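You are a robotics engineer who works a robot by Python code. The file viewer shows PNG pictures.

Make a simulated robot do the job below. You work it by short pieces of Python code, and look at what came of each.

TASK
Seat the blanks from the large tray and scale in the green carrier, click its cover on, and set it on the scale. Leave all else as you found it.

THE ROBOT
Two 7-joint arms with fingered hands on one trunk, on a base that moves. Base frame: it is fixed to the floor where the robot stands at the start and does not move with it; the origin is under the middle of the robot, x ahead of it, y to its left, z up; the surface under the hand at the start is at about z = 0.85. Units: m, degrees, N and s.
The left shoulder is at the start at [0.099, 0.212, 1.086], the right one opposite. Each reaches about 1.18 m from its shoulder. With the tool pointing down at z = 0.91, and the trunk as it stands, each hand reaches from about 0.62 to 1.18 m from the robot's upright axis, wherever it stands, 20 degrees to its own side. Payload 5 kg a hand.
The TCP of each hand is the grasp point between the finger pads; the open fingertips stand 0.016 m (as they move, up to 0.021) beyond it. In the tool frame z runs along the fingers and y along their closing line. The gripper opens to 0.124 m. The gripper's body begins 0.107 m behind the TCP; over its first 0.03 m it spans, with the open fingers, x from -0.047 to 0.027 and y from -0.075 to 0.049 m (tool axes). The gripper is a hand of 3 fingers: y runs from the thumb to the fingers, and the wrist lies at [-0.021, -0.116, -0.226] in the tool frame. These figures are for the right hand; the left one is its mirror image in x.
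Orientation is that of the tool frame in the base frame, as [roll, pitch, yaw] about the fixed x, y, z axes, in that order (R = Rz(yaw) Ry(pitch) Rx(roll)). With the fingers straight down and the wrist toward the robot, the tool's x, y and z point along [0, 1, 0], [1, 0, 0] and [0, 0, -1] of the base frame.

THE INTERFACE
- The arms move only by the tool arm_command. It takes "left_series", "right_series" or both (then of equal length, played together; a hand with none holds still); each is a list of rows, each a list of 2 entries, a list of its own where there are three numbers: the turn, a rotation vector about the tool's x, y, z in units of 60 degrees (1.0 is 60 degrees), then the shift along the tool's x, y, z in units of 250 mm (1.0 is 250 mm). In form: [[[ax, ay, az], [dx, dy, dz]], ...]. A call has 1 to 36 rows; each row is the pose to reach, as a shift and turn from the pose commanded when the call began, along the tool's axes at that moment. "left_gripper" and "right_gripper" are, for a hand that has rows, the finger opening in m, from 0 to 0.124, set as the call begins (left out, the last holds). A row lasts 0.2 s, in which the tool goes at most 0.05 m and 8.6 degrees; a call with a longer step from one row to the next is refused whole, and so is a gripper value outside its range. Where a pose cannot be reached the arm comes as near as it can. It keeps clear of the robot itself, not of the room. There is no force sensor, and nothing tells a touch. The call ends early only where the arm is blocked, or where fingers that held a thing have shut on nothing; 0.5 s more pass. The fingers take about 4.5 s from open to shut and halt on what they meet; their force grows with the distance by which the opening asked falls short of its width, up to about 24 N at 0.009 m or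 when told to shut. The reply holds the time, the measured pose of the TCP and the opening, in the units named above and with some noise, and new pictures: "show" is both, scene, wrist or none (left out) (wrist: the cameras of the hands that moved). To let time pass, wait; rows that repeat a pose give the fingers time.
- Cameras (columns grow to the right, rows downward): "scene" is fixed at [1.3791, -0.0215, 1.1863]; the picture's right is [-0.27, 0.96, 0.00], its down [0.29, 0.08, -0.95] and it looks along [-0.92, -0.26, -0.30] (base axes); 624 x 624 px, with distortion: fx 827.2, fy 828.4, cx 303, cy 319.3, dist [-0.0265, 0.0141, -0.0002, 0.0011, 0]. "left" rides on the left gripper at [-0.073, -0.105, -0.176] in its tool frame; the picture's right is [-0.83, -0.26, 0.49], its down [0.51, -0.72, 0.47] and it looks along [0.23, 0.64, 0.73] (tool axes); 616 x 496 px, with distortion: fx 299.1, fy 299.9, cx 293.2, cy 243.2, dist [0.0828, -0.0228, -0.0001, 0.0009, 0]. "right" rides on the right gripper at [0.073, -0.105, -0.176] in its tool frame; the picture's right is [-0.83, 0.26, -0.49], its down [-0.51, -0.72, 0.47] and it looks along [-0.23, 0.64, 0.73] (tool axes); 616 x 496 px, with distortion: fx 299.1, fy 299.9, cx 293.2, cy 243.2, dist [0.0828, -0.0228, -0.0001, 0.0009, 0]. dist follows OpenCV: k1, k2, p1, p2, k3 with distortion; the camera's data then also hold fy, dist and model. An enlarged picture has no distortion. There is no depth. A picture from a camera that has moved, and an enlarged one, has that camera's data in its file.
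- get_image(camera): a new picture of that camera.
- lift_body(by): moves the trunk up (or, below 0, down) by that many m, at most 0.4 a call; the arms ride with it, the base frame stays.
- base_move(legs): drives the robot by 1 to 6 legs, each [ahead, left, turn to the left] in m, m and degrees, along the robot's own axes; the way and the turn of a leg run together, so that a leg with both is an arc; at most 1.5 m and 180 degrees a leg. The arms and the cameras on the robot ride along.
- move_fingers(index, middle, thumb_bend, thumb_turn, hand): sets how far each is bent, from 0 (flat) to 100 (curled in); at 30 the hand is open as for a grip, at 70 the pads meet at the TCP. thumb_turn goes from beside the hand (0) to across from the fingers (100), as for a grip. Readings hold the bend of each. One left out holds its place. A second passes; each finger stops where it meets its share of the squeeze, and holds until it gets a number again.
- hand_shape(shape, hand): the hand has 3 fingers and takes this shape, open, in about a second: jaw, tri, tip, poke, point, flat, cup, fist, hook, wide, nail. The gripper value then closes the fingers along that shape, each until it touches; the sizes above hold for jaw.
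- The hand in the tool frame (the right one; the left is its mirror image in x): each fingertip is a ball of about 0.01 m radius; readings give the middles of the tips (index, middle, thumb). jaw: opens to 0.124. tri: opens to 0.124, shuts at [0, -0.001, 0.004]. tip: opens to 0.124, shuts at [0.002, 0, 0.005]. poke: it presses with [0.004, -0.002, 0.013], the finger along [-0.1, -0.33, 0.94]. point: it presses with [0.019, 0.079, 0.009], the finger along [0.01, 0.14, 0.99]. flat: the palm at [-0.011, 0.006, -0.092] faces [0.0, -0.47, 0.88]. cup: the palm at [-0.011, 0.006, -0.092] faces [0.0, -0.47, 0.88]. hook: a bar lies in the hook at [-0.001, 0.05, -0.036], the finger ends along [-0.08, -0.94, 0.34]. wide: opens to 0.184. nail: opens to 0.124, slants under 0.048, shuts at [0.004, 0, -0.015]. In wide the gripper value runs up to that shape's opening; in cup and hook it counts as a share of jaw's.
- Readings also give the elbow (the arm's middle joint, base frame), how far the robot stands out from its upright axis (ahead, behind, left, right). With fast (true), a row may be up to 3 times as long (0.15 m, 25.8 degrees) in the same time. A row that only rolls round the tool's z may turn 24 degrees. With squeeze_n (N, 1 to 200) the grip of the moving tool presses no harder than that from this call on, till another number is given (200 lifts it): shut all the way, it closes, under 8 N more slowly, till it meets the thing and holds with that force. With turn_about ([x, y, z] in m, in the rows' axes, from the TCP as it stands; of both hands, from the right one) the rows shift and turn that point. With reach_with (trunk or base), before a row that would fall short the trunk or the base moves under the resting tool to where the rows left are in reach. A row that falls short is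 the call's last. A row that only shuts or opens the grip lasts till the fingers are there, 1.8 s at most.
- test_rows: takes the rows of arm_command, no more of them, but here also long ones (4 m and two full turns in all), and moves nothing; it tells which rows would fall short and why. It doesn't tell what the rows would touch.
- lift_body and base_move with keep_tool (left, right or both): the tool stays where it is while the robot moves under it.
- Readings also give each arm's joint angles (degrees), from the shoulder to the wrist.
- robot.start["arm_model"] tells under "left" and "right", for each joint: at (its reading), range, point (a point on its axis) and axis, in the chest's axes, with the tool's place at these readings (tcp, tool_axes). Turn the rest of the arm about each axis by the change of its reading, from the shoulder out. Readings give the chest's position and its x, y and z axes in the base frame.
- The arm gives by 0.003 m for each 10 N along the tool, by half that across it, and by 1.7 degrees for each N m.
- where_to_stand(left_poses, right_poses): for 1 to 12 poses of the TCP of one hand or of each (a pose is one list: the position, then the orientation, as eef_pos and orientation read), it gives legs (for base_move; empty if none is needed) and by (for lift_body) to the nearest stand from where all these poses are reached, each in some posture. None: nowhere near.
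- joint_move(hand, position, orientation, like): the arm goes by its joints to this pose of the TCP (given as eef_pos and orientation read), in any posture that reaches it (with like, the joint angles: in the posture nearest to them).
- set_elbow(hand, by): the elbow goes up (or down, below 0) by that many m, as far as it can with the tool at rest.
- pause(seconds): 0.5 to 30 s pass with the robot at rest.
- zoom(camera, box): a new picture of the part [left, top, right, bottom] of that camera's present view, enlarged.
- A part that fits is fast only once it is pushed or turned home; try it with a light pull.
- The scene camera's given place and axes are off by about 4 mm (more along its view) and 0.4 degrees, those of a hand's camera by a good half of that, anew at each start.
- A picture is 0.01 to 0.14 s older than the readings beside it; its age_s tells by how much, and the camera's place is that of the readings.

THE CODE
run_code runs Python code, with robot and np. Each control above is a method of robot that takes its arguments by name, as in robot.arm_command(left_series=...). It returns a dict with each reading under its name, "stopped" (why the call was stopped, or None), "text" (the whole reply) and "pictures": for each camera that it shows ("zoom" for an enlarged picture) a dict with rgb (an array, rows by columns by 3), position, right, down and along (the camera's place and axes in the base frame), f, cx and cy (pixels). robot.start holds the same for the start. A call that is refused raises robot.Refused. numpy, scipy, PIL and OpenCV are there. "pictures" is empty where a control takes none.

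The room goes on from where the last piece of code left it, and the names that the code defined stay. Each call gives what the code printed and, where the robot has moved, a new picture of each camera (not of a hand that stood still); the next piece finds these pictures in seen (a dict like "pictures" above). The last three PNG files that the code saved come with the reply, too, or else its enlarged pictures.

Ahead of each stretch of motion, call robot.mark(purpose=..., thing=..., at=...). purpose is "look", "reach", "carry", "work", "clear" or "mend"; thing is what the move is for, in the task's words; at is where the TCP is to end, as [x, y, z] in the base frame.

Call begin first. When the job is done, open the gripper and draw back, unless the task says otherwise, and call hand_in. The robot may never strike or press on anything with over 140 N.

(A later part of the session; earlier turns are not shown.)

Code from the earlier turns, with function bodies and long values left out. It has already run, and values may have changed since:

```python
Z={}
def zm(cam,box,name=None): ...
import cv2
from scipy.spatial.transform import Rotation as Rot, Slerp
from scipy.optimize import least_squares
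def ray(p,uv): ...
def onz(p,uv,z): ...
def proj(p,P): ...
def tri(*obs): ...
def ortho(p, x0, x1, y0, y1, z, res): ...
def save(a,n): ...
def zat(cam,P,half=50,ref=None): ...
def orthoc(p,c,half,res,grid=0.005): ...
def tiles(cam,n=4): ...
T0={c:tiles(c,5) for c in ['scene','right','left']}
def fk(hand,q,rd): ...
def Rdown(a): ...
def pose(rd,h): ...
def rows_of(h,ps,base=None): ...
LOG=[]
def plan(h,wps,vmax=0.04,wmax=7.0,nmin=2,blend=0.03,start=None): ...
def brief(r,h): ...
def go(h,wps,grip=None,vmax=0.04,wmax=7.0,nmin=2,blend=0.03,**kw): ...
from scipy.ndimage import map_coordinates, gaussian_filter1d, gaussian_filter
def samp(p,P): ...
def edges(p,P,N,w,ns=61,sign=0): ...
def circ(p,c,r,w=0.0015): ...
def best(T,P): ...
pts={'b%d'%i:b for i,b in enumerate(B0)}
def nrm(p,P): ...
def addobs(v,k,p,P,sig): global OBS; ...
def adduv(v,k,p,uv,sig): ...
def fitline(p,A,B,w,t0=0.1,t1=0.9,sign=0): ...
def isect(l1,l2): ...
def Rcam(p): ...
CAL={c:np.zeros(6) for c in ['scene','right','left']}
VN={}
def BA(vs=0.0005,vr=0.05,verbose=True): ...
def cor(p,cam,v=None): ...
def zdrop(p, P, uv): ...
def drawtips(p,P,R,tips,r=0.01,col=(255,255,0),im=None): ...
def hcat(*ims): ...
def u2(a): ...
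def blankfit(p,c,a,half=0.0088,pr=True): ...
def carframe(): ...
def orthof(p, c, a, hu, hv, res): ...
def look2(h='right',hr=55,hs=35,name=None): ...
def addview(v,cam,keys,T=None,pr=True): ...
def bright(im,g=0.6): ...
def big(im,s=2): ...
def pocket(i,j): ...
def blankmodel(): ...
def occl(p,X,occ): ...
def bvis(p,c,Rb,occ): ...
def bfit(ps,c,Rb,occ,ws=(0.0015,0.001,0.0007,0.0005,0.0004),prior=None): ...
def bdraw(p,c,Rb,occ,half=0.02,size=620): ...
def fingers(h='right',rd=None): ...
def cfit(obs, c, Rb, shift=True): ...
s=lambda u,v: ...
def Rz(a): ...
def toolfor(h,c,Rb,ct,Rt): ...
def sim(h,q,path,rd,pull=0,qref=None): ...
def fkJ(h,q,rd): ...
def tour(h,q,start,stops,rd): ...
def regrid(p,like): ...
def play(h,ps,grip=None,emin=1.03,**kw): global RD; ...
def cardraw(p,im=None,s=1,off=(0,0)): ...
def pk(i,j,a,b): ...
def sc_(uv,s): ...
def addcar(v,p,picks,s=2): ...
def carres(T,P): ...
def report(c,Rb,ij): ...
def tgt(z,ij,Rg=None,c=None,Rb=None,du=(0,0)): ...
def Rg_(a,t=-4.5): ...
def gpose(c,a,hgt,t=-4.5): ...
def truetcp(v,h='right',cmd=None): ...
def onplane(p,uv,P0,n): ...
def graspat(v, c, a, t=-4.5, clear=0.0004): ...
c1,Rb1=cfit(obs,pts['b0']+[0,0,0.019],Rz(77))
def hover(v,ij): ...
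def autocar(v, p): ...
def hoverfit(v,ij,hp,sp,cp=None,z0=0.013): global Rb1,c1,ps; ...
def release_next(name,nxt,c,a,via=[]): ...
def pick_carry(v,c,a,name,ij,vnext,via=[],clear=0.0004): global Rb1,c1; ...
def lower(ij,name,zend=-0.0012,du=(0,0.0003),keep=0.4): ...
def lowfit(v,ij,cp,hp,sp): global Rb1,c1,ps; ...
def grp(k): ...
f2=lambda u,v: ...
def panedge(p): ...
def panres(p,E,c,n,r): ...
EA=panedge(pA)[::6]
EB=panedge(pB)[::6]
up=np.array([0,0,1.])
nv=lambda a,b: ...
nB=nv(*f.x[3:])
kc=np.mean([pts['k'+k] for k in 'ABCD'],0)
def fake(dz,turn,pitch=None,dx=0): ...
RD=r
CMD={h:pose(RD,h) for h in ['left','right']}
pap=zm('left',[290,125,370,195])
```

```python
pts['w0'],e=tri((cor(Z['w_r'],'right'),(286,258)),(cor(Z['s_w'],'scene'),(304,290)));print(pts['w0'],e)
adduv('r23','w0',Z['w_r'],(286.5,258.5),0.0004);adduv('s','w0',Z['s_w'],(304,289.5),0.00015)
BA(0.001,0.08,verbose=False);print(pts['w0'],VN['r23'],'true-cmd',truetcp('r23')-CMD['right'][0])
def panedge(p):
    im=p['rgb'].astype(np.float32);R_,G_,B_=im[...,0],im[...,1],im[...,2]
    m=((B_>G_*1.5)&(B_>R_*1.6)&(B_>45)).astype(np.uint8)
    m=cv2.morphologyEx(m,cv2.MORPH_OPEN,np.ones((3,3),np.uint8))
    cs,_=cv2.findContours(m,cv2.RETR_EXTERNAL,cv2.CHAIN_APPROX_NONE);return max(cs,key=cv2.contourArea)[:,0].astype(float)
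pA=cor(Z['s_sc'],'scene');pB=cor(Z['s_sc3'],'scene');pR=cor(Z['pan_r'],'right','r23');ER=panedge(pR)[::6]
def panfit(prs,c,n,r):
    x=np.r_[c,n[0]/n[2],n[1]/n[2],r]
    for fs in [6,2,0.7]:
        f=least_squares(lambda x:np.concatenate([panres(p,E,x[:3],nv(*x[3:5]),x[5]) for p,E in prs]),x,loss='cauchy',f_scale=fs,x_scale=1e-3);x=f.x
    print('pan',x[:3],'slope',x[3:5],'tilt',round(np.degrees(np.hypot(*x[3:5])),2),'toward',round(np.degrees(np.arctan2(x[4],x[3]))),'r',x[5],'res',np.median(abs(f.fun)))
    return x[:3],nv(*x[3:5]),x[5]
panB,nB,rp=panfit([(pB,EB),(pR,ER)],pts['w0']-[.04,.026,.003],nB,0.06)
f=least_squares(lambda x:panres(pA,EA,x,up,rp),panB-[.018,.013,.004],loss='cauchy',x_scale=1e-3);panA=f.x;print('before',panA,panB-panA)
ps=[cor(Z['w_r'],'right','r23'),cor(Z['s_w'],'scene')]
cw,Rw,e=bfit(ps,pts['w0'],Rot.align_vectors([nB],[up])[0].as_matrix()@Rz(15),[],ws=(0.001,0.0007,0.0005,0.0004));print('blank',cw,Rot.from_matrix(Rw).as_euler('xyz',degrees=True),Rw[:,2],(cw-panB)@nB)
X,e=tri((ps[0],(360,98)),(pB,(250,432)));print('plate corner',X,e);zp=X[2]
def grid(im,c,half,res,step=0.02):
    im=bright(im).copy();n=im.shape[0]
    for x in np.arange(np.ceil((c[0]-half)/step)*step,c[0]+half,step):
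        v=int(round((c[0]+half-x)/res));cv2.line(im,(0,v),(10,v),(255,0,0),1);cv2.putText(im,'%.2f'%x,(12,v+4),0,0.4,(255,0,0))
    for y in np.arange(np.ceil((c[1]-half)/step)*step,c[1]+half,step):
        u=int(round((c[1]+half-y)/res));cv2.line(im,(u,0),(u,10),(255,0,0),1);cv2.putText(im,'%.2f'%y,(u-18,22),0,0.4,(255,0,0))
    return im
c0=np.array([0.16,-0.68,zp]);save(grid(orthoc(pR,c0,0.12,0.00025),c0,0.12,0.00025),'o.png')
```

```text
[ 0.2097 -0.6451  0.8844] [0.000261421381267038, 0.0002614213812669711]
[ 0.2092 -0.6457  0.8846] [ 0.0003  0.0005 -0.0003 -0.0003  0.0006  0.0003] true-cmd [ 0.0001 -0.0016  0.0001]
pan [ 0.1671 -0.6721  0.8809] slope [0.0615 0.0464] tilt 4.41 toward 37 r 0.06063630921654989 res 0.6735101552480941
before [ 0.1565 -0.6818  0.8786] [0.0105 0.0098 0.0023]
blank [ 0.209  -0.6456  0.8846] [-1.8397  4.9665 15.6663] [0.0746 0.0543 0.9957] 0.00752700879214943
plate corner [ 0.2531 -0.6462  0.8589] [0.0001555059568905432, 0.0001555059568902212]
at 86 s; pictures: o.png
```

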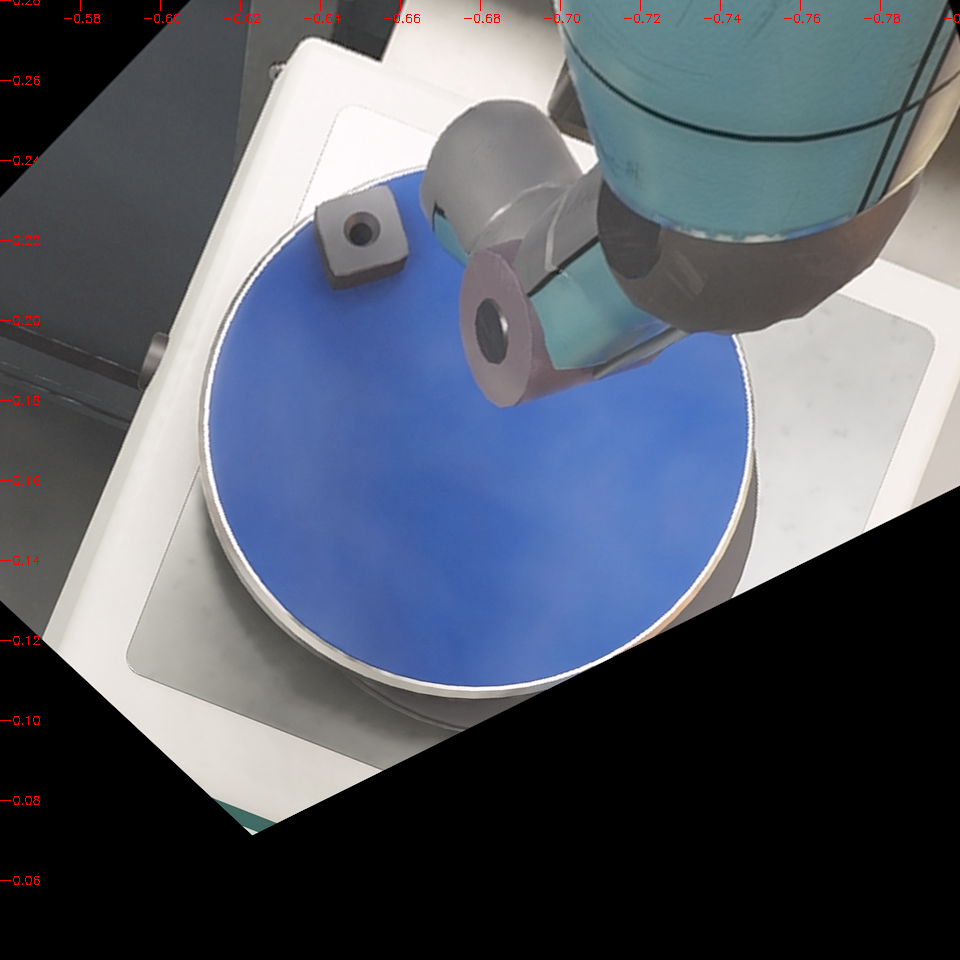

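```python
def ringpts(p,c,n,r,angs,w,sign=0,ch=None):
    e1=np.cross([0,1,0],n);e1/=np.linalg.norm(e1);e2=np.cross(n,e1);a=np.radians(angs)[:,None]
    N=np.cos(a)*e1+np.sin(a)*e2;X=c+r*N;T=np.cross(n,N)
    uv=proj(p,X);t=proj(p,X+T*1e-4)-uv;t/=np.linalg.norm(t,axis=1)[:,None];nn=np.c_[-t[:,1],t[:,0]]
    nn*=np.sign(((proj(p,X+N*1e-3)-uv)*nn).sum(1))[:,None]
    H,W=p['rgb'].shape[:2];ok=(uv[:,0]>w+2)&(uv[:,1]>w+2)&(uv[:,0]<W-w-2)&(uv[:,1]<H-w-2);uv=uv[ok];nn=nn[ok]
    s=np.linspace(-w,w,int(w*20)+1);Q=uv[:,None]+s[None,:,None]*nn[:,None];im=p['rgb'].astype(np.float32)
    g=im.mean(2) if ch is None else im@np.array(ch)
    I=map_coordinates(gaussian_filter(g,0.7),[Q[...,1],Q[...,0]],order=3,mode='nearest');G=np.gradient(I,axis=1)
    G=abs(G) if sign==0 else G*sign
    return Q[np.arange(len(uv)),G.argmax(1)]
A_=np.arange(0,360,3.);BL=[-.5,-.5,1]
def matfit(prs,c,n,r,free_r=True,level=False):
    for w in [4,2.5,2]:
        Es=[(p,ringpts(p,c,n,r,A_,w,-1,BL)) for p in prs]
        un=lambda x:(x[:3],up if level else nv(*x[3:5]),x[5] if free_r else r)
        f=least_squares(lambda x:np.concatenate([panres(p,E,*un(x)) for p,E in Es]),np.r_[c,n[0]/n[2],n[1]/n[2],r],loss='cauchy',f_scale=0.4,x_scale=1e-3)
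        c,n,r=un(f.x)
    print('mat',c,'n',n,'tilt',round(np.degrees(np.arccos(n[2])),2),'toward',round(np.degrees(np.arctan2(n[1],n[0])),1),'r',round(r,5),'res',round(np.median(abs(f.fun)),2));return c,n,r
panB,nB,rp=matfit([pB,pR],panB,nB,rp)
b_,_,_=matfit([pB],panB,nB,rp,False);a_,_,_=matfit([pA],panB-[.015,.012,.0035],up,rp,False)
print('shift',b_-a_,'orig',panB-(b_-a_))
a2,_,_=matfit([cor(best(T0['scene'],panA),'scene')],a_,up,rp,False)
panA=panB-(b_-a_)
p2=cor(Z['pan_r2'],'right','r23');Z['pan_r3']=zm('right',[250,410,356,496]);p3=cor(Z['pan_r3'],'right','r23');Z['pan_r4']=zm('right',[140,416,240,496]);p4=cor(Z['pan_r4'],'right','r23')
save(hcat(big(np.clip(p4['rgb'][170:,120:450]*2.5,0,255).astype(np.uint8)),big(bright(p3['rgb'][170:,150:480]))),'o.png')
```

```text
mat [ 0.1673 -0.6719  0.8812] n [0.0641 0.0497 0.9967] tilt 4.65 toward 37.8 r 0.06094 res 0.34
mat [ 0.1724 -0.6694  0.8824] n [0.0633 0.0483 0.9968] tilt 4.57 toward 37.4 r 0.06094 res 0.11
mat [ 0.1584 -0.6806  0.8793] n [0.0047 0.0015 1.    ] tilt 0.28 toward 17.8 r 0.06094 res 0.11
shift [0.014  0.0113 0.0032] orig [ 0.1533 -0.6832  0.878 ]
mat [ 0.159  -0.6806  0.8795] n [0.0045 0.0006 1.    ] tilt 0.26 toward 8.1 r 0.06094 res 0.12
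at 86 s; pictures: o.png
```

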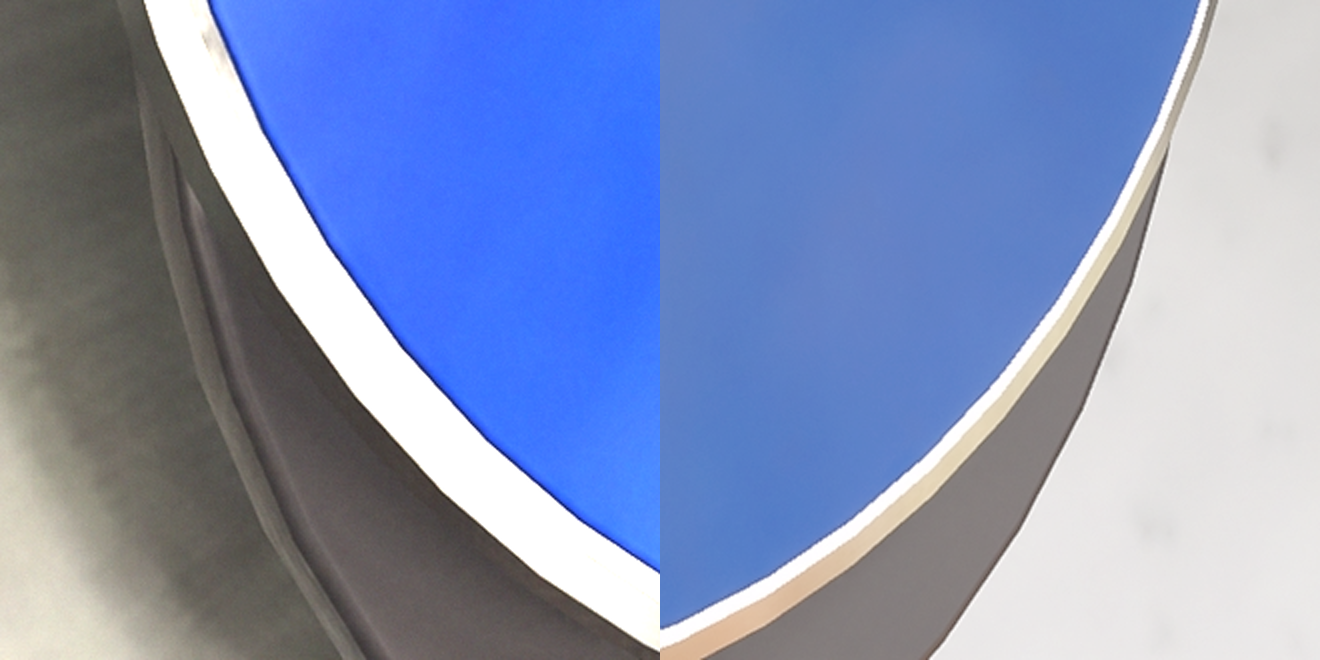

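```python
i7=[l for l in LOG if abs(l[2]['t']-24.5)<0.06][0];T7=truetcp('r7',cmd=i7[1]);R7=i7[1][1]
X=onplane(cor(Z['g2_s'],'scene'),(1100-616,208),T7-R7[:,0]*0.005,R7[:,0]);DIP=R7.T@(X-T7);print('index end joint in tool',DIP)
OFF=np.array([0.0006,-0.0008,-0.0003])   # true minus commanded
dp=u2(38.5);Rp=Rg_(30,22);tip=np.array([0.004,0.033,-0.014])
print('joint below tip centre by',-(Rp@(DIP-[0,0.0237,-0.014]))[2])
Pp=np.r_[panB[:2],0.890]+dp*0.079-Rp@tip-OFF
robot.mark(purpose='mend',thing='pan of the scale, knocked off its seat',at=list(map(float,Pp-dp*0.025-[0,0,0.016])))
r=go('right',[(Pp+[0,0,0.018],Rp),(Pp,Rp)],grip=0.044,vmax=0.02,wmax=6,blend=0.015)
_=look2(name='m1',hr=70,hs=45)
```

```text
index end joint in tool [-0.005   0.0395 -0.0218]
joint below tip centre by -0.0013281408007943822
t 87.8 stop None | right [0.1992, -0.6433, 0.8903] [-158.2, 0.0, 120.2] grip 0.0425 bend [66.0, 93.0, 47.0, 100.0] 
  tips [[0.0027, 0.0325, -0.0137], [-0.0117, -0.0038, -0.0565], [0.0035, -0.0335, -0.0166]] 
  q [70.4, 111.9, -68.8, 112.6, 109.9, -51.6, -50.8] elbow [-0.182, -0.5509, 1.3478] cmd [ 0.1995 -0.6433  0.8897] chest [0.0661, 0.0746, 1.2391]
  rows 8 pred q [ 70.3 111.9 -68.8 112.8 109.6 -51.5 -50.3]
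cam in tool [ 0.0729 -0.1053 -0.1759] fk [ 0.1997 -0.6442  0.8912]
at 88 s; pictures: scene, right, o.png
```

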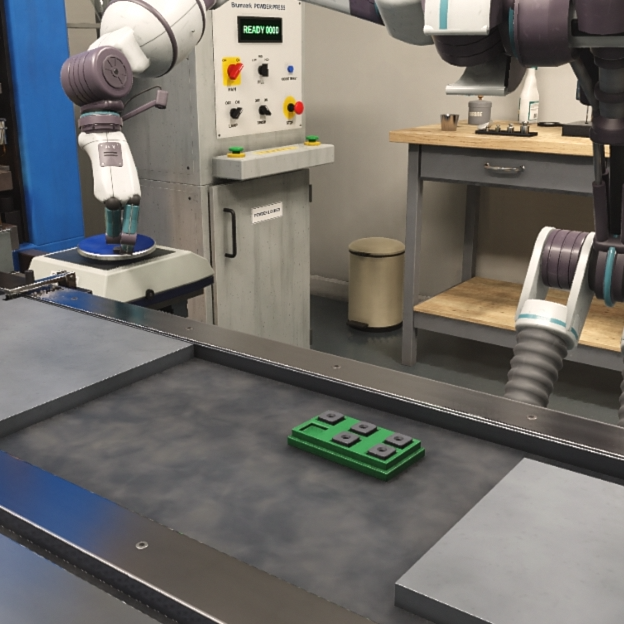

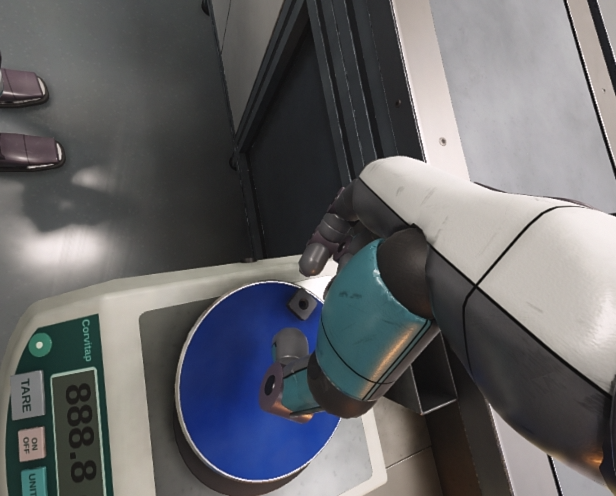

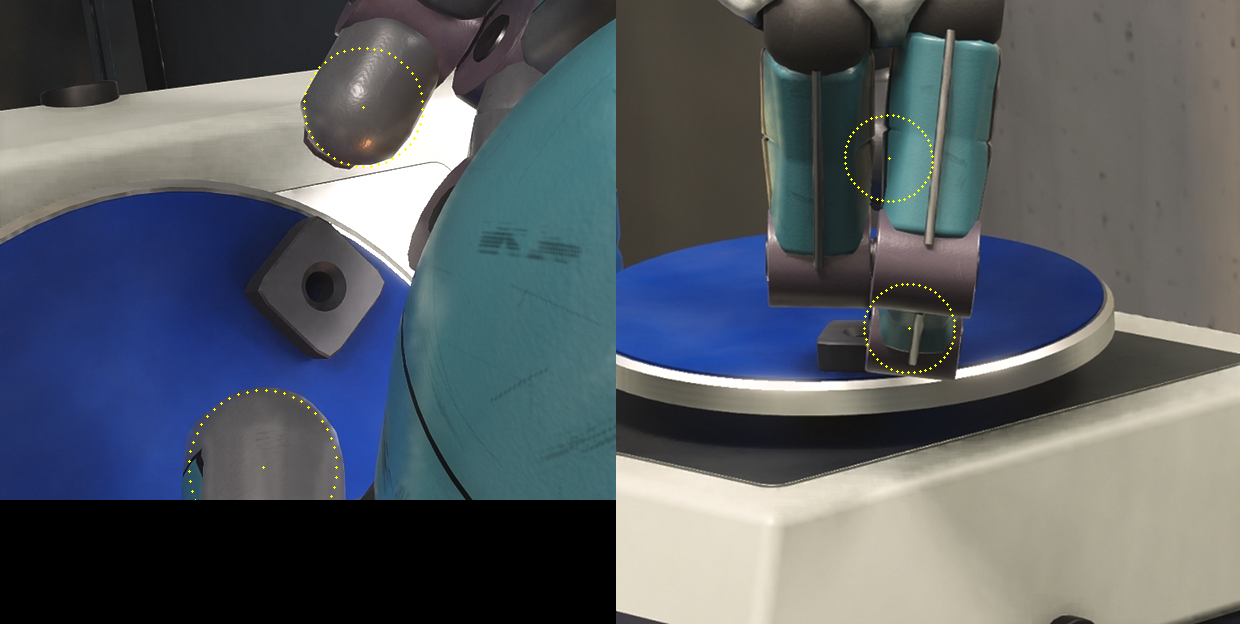

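```python
addview('r24','right',['w0','s5']);BA(0.001,0.08,verbose=False)
Z['disp0']=zm('right',[0,320,200,496])
P,R=CMD['right'];Tt=truetcp('r24');print('true-cmd',Tt-P)
pR2=cor(zm('right',[150,265,410,496]),'right','r24');pB=cor(Z['s_sc3'],'scene')
panB2,nB,rp=matfit([pB,pR2,cor(Z['pan_r'],'right','r23')],panB,nB,rp);panA=panA+panB2-panB;panB=panB2
tip=np.array([0.0032,0.0327,-0.0138]);tc=Tt+R@tip;print('tip',tc,'rel',Rz(38.5).T@(tc-panB))
def fortip(X): return P+(np.array(X)-tc)
s0=np.r_[panB[:2],0.8738]+dp*0.0775;s1=np.r_[panA[:2],0.8742]+dp*0.0718
path=[(fortip(s0+[0,0,0.011]),R),(fortip(s0+[0,0,0.004]),R)]+[(fortip(x),R) for x in np.linspace(s0,s1,8)]
robot.mark(purpose='mend',thing='slide the pan of the scale back onto its seat',at=list(map(float,path[-1][0])))
r=play('right',path)
Z['pan_s5']=zm('scene',[65,200,170,300]);Z['pan_r5']=zm('right',[150,250,410,496])
save(hcat(Z['pan_s5']['rgb'],Z['s_sc']['rgb']),'o.png');save(bright(Z['pan_r5']['rgb']),'o2.png')
```

```text
r24 w0 off [-0.88 -0.17] r 4.11 e 0.04 True
r24 s5 off [-1.74 -0.37] r 2.36 e 0.02 True
true-cmd [-0.0009 -0.0012  0.0009]
mat [ 0.1672 -0.672   0.8814] n [0.0651 0.0487 0.9967] tilt 4.66 toward 36.8 r 0.06083 res 0.43
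tip [ 0.2277 -0.624   0.8912] rel [ 0.0773 -0.0001  0.0098]
t 90.1 stop None | right [0.1815, -0.6591, 0.8719] [-158.3, 0.0, 120.2] grip 0.0437 bend [66.0, 93.0, 47.0, 100.0] 
  tips [[0.003, 0.0316, -0.0149], [-0.0117, -0.0038, -0.0565], [0.0035, -0.0335, -0.0166]] 
  q [70.2, 112.2, -71.8, 110.7, 111.5, -49.5, -54.8] elbow [-0.1867, -0.5477, 1.3461] cmd [ 0.1811 -0.658   0.8727] chest [0.0662, 0.0745, 1.2391]
  rows 10 pred q [ 70.3 112.2 -71.9 110.8 111.1 -49.6 -54.3]
at 90 s; pictures: scene, right, o.png, o2.png
```

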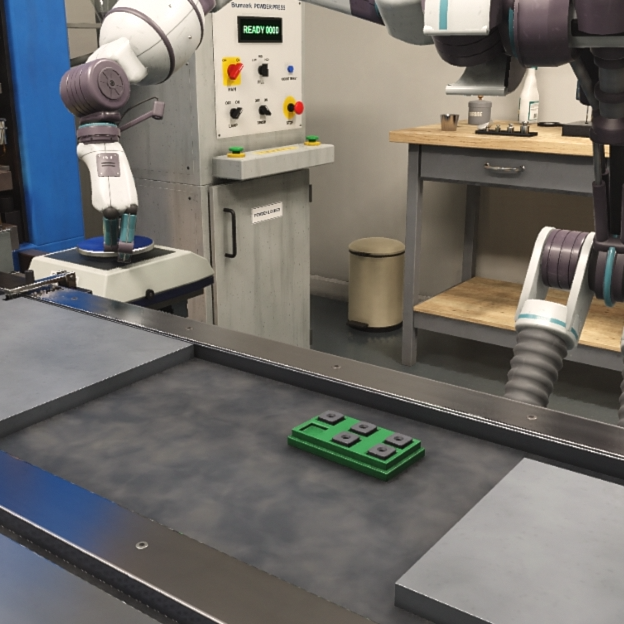

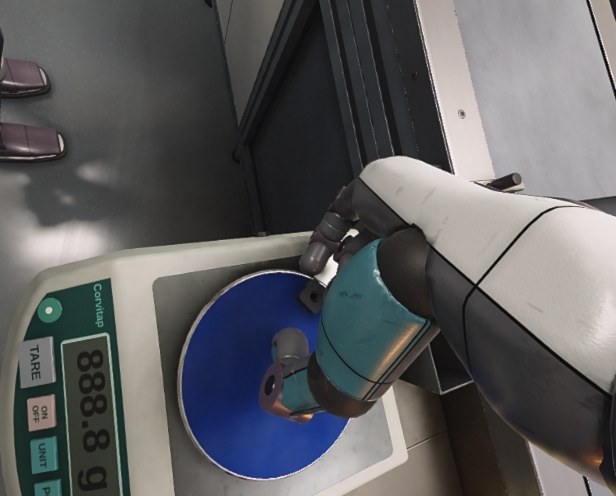

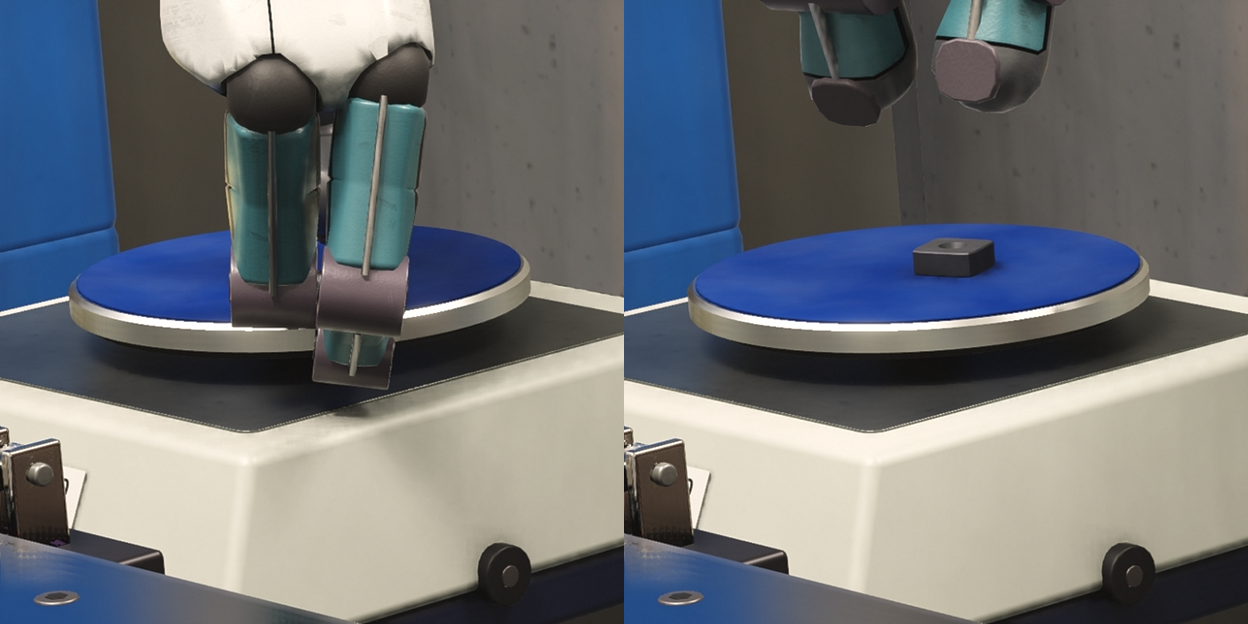

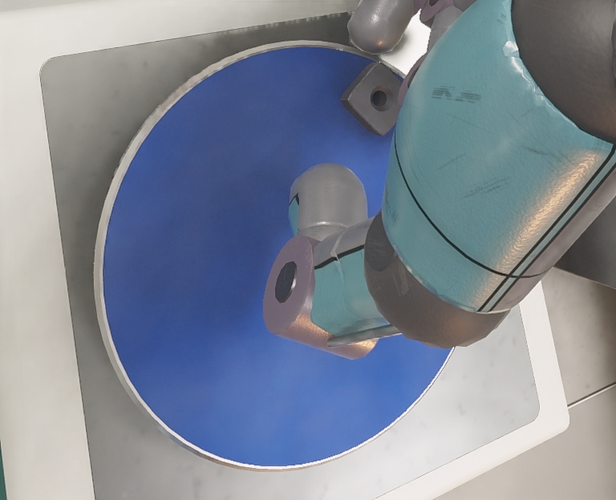

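```python
addview('r25','right',['s5']);BA(0.001,0.08,verbose=False)
panC,nC,_=matfit([cor(Z['pan_s5'],'scene'),cor(Z['pan_r5'],'right','r25')],panA,up,rp,False);print('vs first',panC-panA)
c0=onz(cor(Z['pan_r5'],'right','r25'),(381,97),panC[2]+0.0068)
Z['w2_r']=zat('right',c0,50);cw,aw,_=blankfit(cor(Z['w2_r'],'right','r25'),c0,14);print(np.linalg.norm((cw-panC)[:2]))
save(hcat(bright(Z['w2_r']['rgb']),bright(orthoc(cor(Z['w2_r'],'right','r25'),cw,0.025,0.0001))),'o.png')
save(np.rot90(zm('right',[0,270,230,496])['rgb']).copy(),'o2.png')
```

```text
r25 s5 off [1.12 1.31] r 2.4 e 0.02 True
mat [ 0.1521 -0.6816  0.878 ] n [0.0064 0.0042 1.    ] tilt 0.44 toward 33.6 r 0.06083 res 0.48
vs first [-0.001   0.0017 -0.0002]
c [ 0.194  -0.6562  0.8848] r 4.17 ang 14.9 dev [-1.6 -0.1  0.   2.2] half [9.33 9.24 9.23 8.62]
0.049000177622661054
at 90 s; pictures: o.png, o2.png
```

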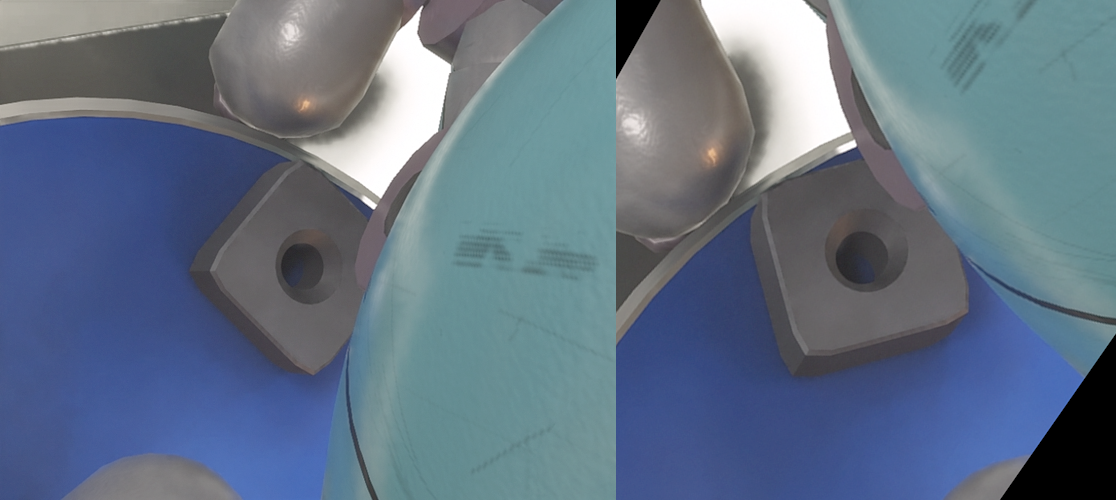

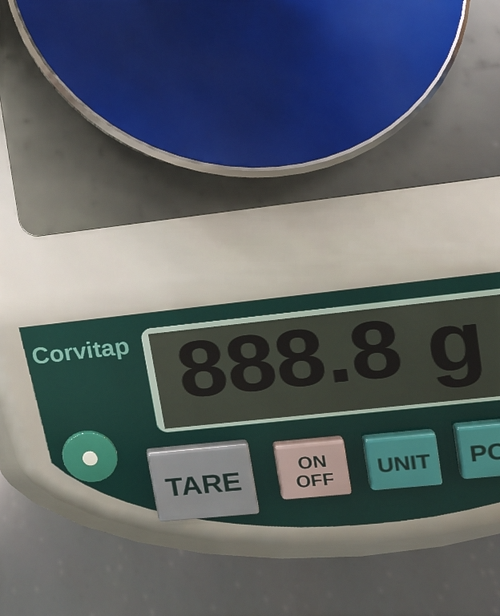

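```python
pts['w1']=cw.copy();adduv('r25','w1',Z['w2_r'],proj(cor(Z['w2_r'],'right','r25'),cw)[0],0.0004)
P,R=CMD['right']
Pg,Rg=gpose(cw,aw-3,0.012);Pg=Pg+[0.0005,0.0012,-0.0005]
robot.mark(purpose='reach',thing='blank on the scale',at=list(map(float,Pg-[0,0,0.011])))
r=play('right',[(P+dp*0.004+[0,0,0.001],R),(P+dp*0.008+[0,0,0.010],R),(P+dp*0.010+[0,0,0.022],R),(P+dp*0.010+[0,0,0.029],R)])
path=plan('right',[(Pg+[0,0,0.006],Rg),(Pg,Rg)],vmax=0.02,wmax=7,blend=0.004)
print([np.round((p+R_@[0.004,0.027,-0.014])[2],4) for p,R_ in path])
assert min((p+R_@[0.004,0.027,-0.014])[2] for p,R_ in path)>0.897
r=play('right',path,grip=0.026)
o=addview('r26','right',['w1','s5','s1'])
_=look2(name='g6',hs=30)
```

```text
t 91.3 stop None | right [0.1893, -0.6525, 0.9027] [-158.2, 0.0, 120.2] grip 0.0437 bend [66.0, 93.0, 47.0, 100.0] 
  tips [[0.003, 0.0316, -0.0149], [-0.0117, -0.0038, -0.0565], [0.0035, -0.0335, -0.0166]] 
  q [70.5, 113.4, -68.6, 112.1, 111.9, -52.4, -53.1] elbow [-0.1899, -0.5428, 1.3557] cmd [ 0.189  -0.6517  0.9017] chest [0.0662, 0.0745, 1.2391]
  rows 4 pred q [ 70.6 113.4 -68.8 112.2 111.5 -52.3 -52.6]
[np.float64(0.9048), np.float64(0.9052), np.float64(0.9059), np.float64(0.9065), np.float64(0.9068), np.float64(0.9055), np.float64(0.9013)]
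t 93.1 stop None | right [0.197, -0.6589, 0.8841] [175.5, 0.0, 101.9] grip 0.0265 bend [71.0, 93.0, 50.0, 100.0] 
  tips [[0.0052, 0.0233, -0.0151], [-0.0131, -0.0039, -0.0567], [0.0036, -0.0241, -0.0168]] 
  q [90.1, 118.4, -92.6, 109.9, 139.8, -33.8, -70.5] elbow [-0.2589, -0.5113, 1.3204] cmd [ 0.1974 -0.6584  0.8852] chest [0.0664, 0.0744, 1.2391]
  rows 7 pred q [ 90.3 118.4 -92.8 109.8 139.8 -33.9 -70.6]
r26 w1 off [-0.07  0.27] r 4.12 e 0.02 True
r26 s5 off [-0.53  0.2 ] r 2.42 e 0.0 True
r26 s1 off [-0.08  0.36] r 2.44 e 0.0 True
cam in tool [ 0.0749 -0.1043 -0.178 ] fk [ 0.1983 -0.658   0.8856]
at 93 s; pictures: scene, right, o.png
```

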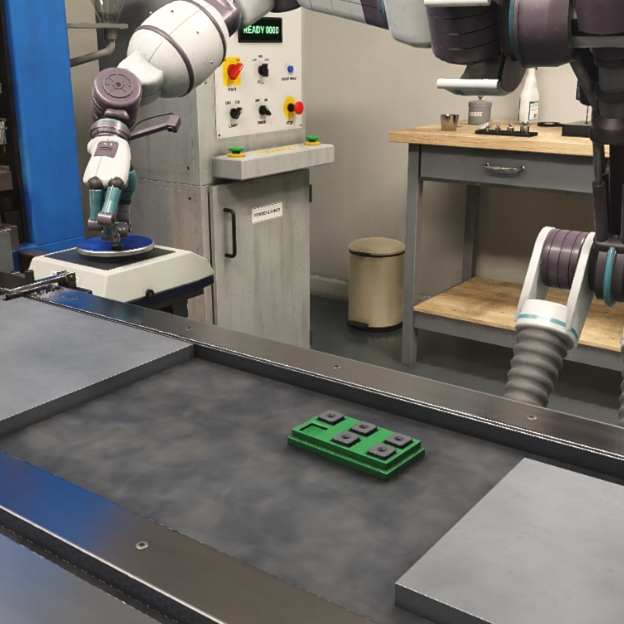

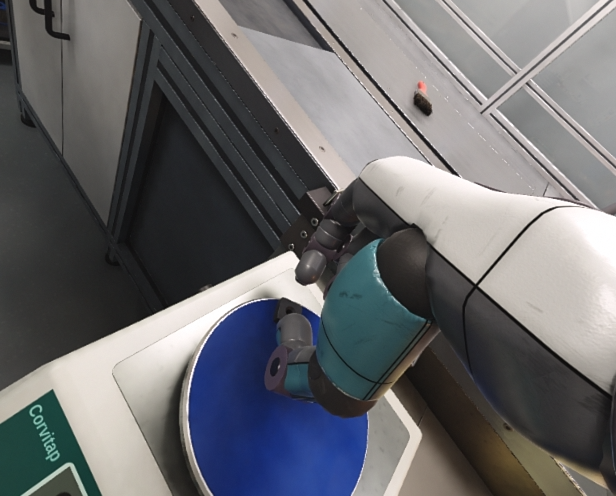

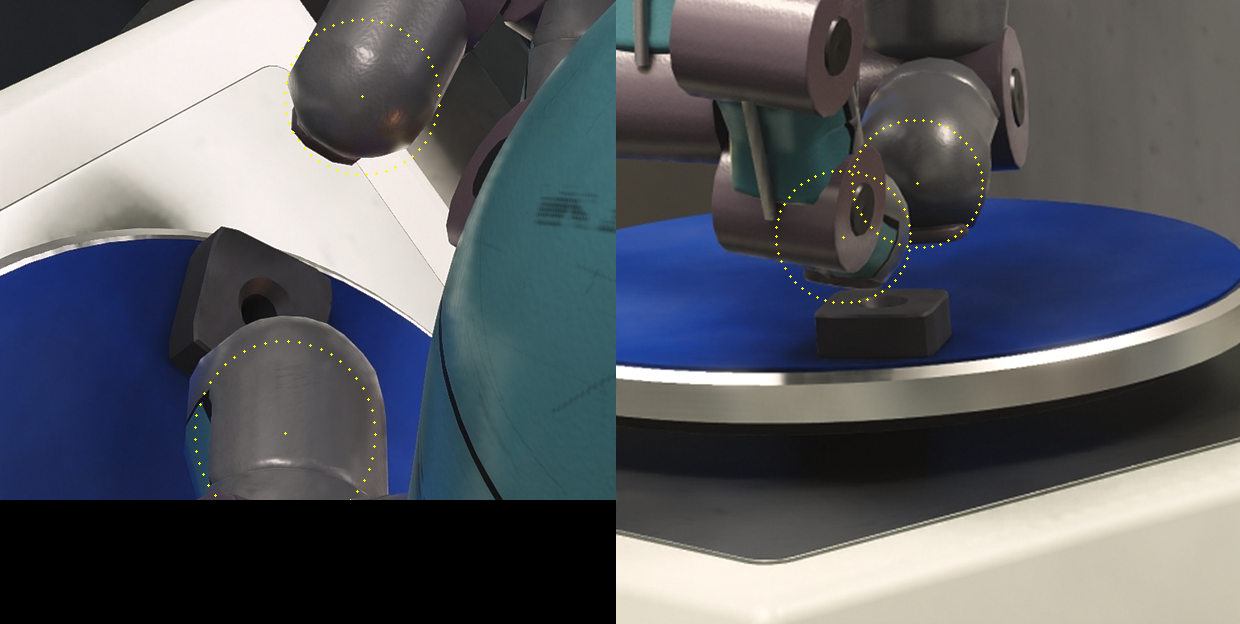

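```python
adduv('s','w1',Z['g6_s'],(880.5-616,299),0.0002)
BA(0.001,0.08,verbose=False)
P,R=CMD['right'];Tt=truetcp('r26');print('true-cmd',Tt-P,pts['w1'])
ps=[cor(o['w1'],'right','r26'),cor(Z['g6_s'],'scene')]
cw,Rw,e=bfit(ps,pts['w1'],Rz(15),fingers(),ws=(0.0007,0.0005,0.0004));ew=Rot.from_matrix(Rw).as_euler('xyz',degrees=True);print(cw,ew)
print('thumb low / index nail seen at',proj(ps[1],Tt+R@[0.003,-0.0185,-0.005])+[616,0],proj(ps[1],Tt+R@[0.0045,0.026,-0.0058])+[616,0])
assert abs(Tt-P).max()<0.003 and np.linalg.norm(cw-pts['w1'])<0.001 and abs(ew[2]-15)<3
IJ=(-1,-1)
pick_carry('r26',cw,ew[2],'blank from the scale',IJ,'r27',via=[([0.30,-0.57,0.915],Rg_(22))],clear=0.0009)
```

```text
true-cmd [-0.0002  0.0006  0.0009] [ 0.1939 -0.6561  0.8854]
[ 0.1941 -0.6561  0.8851] [-0.7555  1.7856 14.6311]
thumb low / index nail seen at [[911.084 250.229]] [[840.5778 286.7624]]
step [-0.0005 -0.0021 -0.0103]
t 94.0 stop None | right [0.1964, -0.6616, 0.8743] [175.5, 0.0, 101.9] grip 0.0265 bend [71.0, 93.0, 50.0, 100.0] 
  tips [[0.0052, 0.0233, -0.0151], [-0.0131, -0.0039, -0.0567], [0.0036, -0.0241, -0.0168]] 
  q [90.8, 117.7, -94.2, 109.0, 140.2, -33.5, -71.7] elbow [-0.257, -0.5136, 1.3138] cmd [ 0.1969 -0.6606  0.875 ] chest [0.0662, 0.0745, 1.2391]
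  rows 3 pred q [ 90.7 117.8 -94.1 109.2 140.2 -33.2 -71.6]
t 95.6 stop None | right [0.1962, -0.6612, 0.8757] [175.5, 0.0, 101.9] grip 0.0101 bend [74.0, 96.0, 50.0, 100.0] 
  tips [[0.006, 0.0137, -0.0138], [-0.0127, -0.0053, -0.0635], [0.0027, -0.018, -0.0155]] 
  q [90.8, 117.8, -94.1, 109.0, 140.2, -33.5, -71.7] elbow [-0.257, -0.5136, 1.3138] cmd [ 0.1969 -0.6606  0.875 ] chest [0.0662, 0.0746, 1.2391]
  rows 1 pred q [ 90.7 117.8 -94.1 109.2 140.2 -33.2 -71.5]
t 101.4 stop None | right [0.7371, -0.1919, 0.8733] [175.5, 0.0, 152.2] grip 0.0095 bend [74.0, 100.0, 50.0, 100.0] 
  tips [[0.005, 0.0139, -0.0138], [-0.0131, -0.0029, -0.0692], [0.0036, -0.0198, -0.0158]] 
  q [92.1, 40.2, -68.1, 89.1, 95.2, -60.0, -39.4] elbow [0.2912, -0.5017, 1.0713] cmd [ 0.7375 -0.1914  0.8716] chest [0.0664, 0.0737, 1.2375]
  rows 27 pred q [ 91.4  39.9 -67.4  88.8  95.  -60.3 -39.9]
r27 s4 off [ 0.46 -0.39] r 2.37 e 0.03 True
at 101 s; pictures: scene, right, o.png, o2.png, o3.png
```

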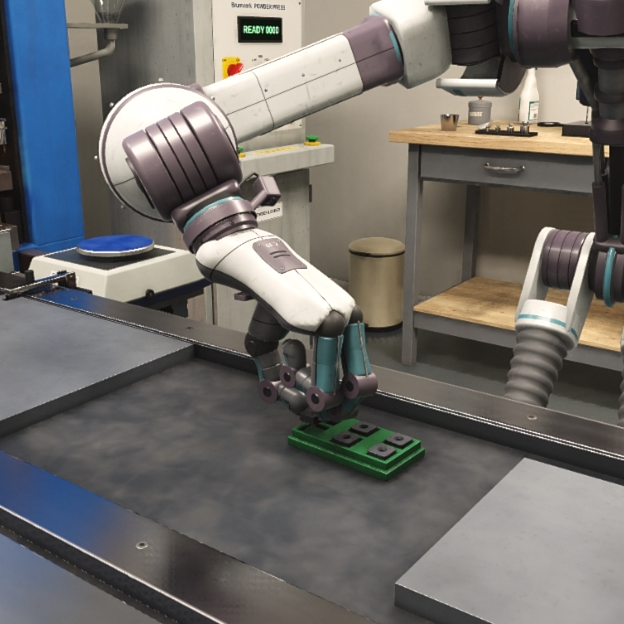

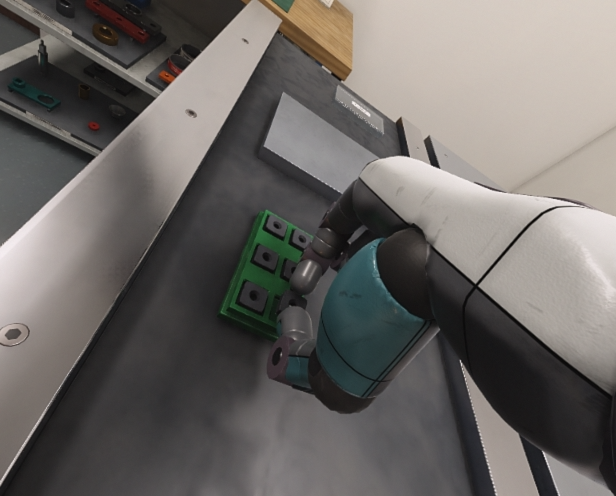

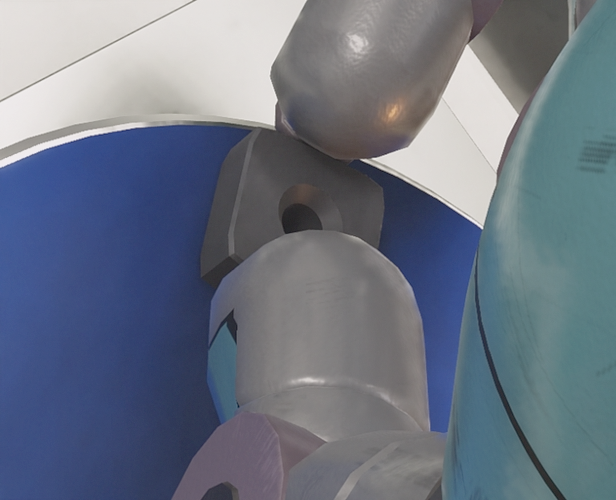

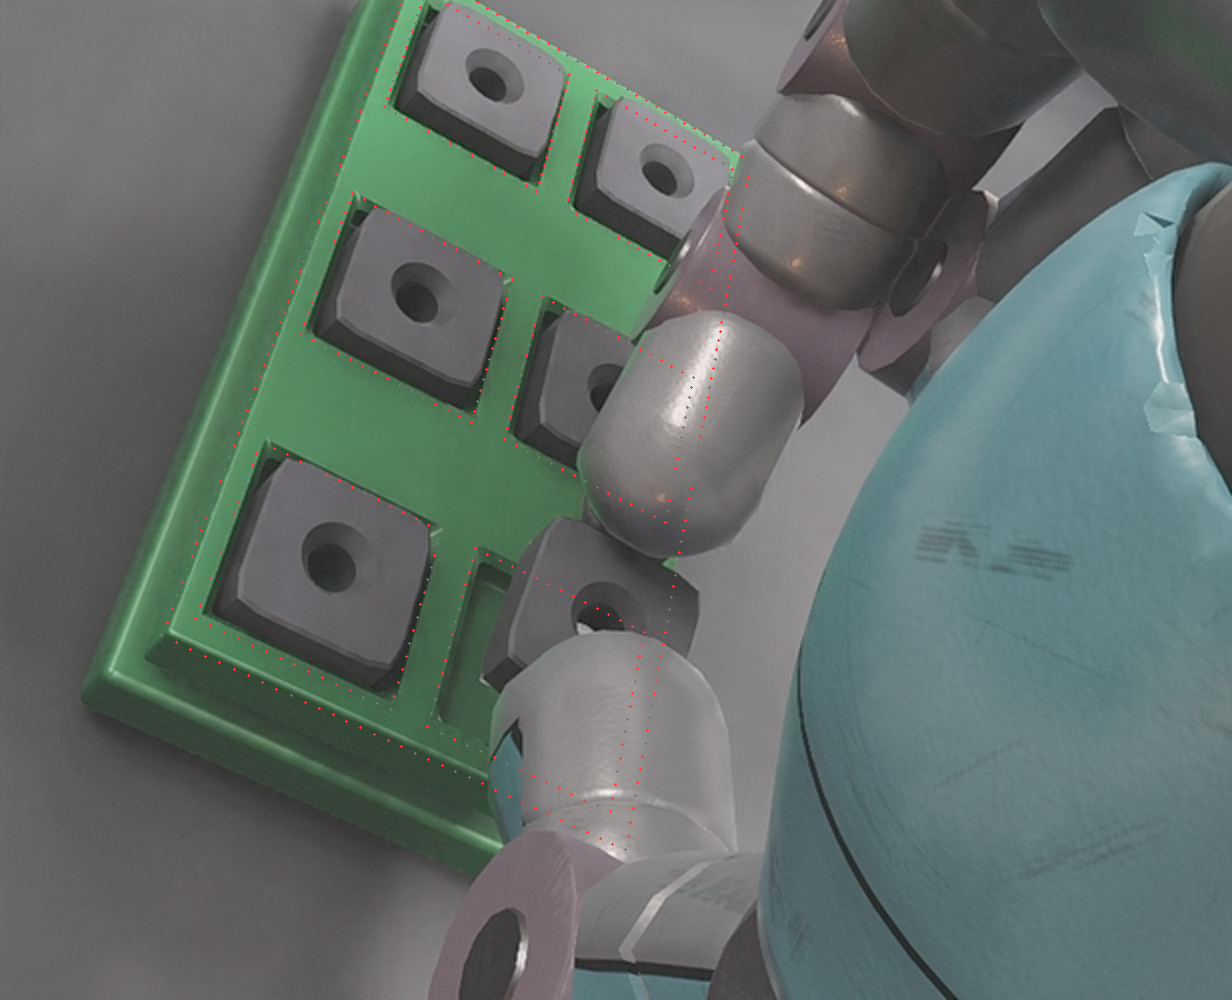

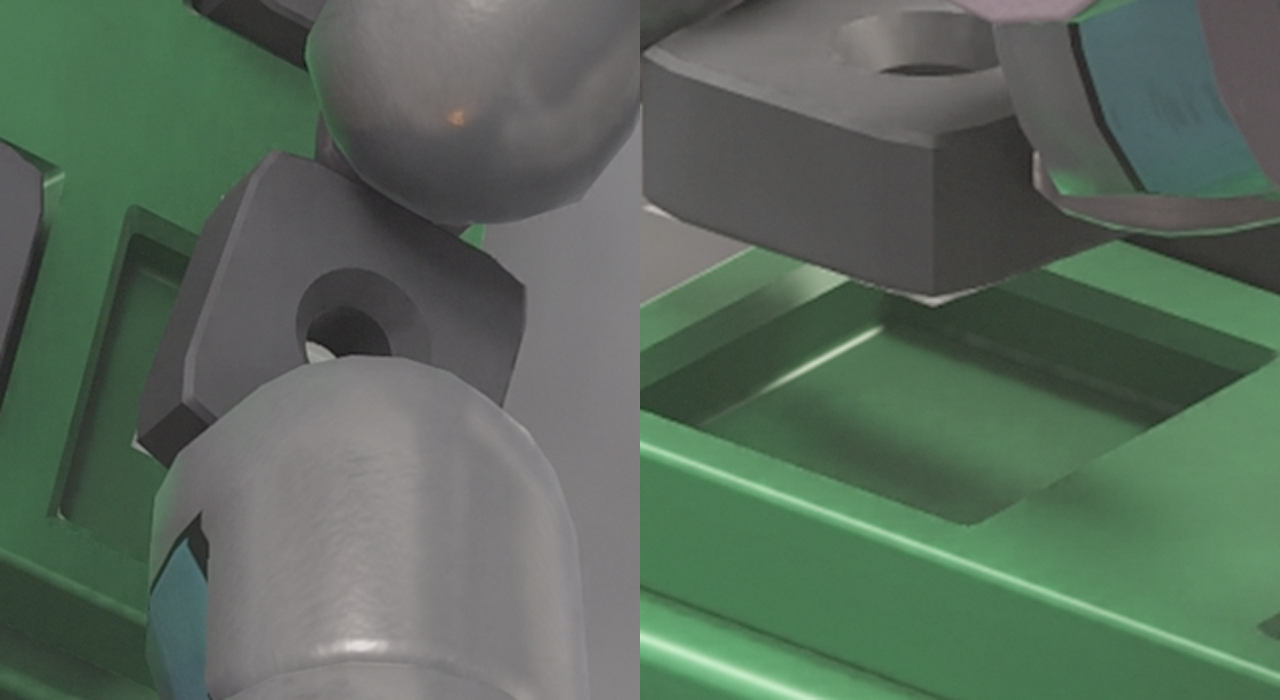

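```python
HP=[((1,1,0),(271,152)),((1,-1,0),(524,287)),((-1,1,0),(185,399)),((-1,1,1),(137,440))]
hoverfit('r27',IJ,HP,[((-1,-1,0),(643,58)),((-1,-1,1),(645,205)),((1,-1,0),(934,147)),((1,-1,1),(934,298))],
 [((-.05,.026),(171,633)),(pk(-1,1,-1,1),(202,614)),(pk(-1,-1,1,1),(479,546)),(pk(-1,1,1,1),(268,441)),(pk(-1,-1,-1,1),(435,726)),(pk(0,-1,1,1),(546,298)),(pk(0,1,1,1),(357,193))])
cc,ca=carframe();e=Rot.from_matrix(Rz(ca).T@Rb1).as_euler('xyz',degrees=True)
Rgl=Rz(ca)@Rot.from_euler('xyz',[np.clip(e[0]*.5,-1.5,1.5),np.clip(e[1]*.5,-1.5,1.5),0],degrees=True).as_matrix()
robot.mark(purpose='carry',thing='blank from the scale into its pocket',at=list(map(float,tgt(-0.001,IJ,Rgl)[0])))
r=go('right',[tgt(0.0014,IJ,Rgl)],nmin=4)
LASTB=pocket(*IJ)+[0,0,0.005]
a=zm('right',[245,270,345,350]);b=zat('scene',LASTB,30)
save(hcat(bright(a['rgb']),bright(b['rgb'][60:560])),'o.png')
```

```text
res [ 0.24 -0.19  0.26  0.16 -0.13  0.22 -0.19  0.24  0.1  -0.07  0.1  -0.19  0.11  0.21  0.17  0.01]
bottom centre vs pocket (u,v,z) mm [-0.28  0.53  7.82] rpy [-3.1 -3.6 -4.9] in tool [  5.8  -1.7 -10.4]
bottom centre vs pocket (u,v,z) mm [-0.12  0.81  7.96] rpy [-1.3 -4.3 -6. ] in tool [  5.9  -1.7 -10.6]
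t 102.5 stop None | right [0.7371, -0.1913, 0.8663] [177.8, -1.0, 157.9] grip 0.0095 bend [74.0, 100.0, 50.0, 100.0] 
  tips [[0.005, 0.0139, -0.0138], [-0.0131, -0.0029, -0.0692], [0.0036, -0.0198, -0.0158]] 
  q [92.9, 38.0, -68.5, 85.6, 97.5, -64.8, -45.1] elbow [0.3082, -0.4941, 1.0731] cmd [ 0.7381 -0.1911  0.865 ] chest [0.0666, 0.0741, 1.2375]
  rows 4 pred q [ 93.1  37.7 -68.8  85.2  97.8 -64.9 -45.3]
at 103 s; pictures: scene, right, o.png
```

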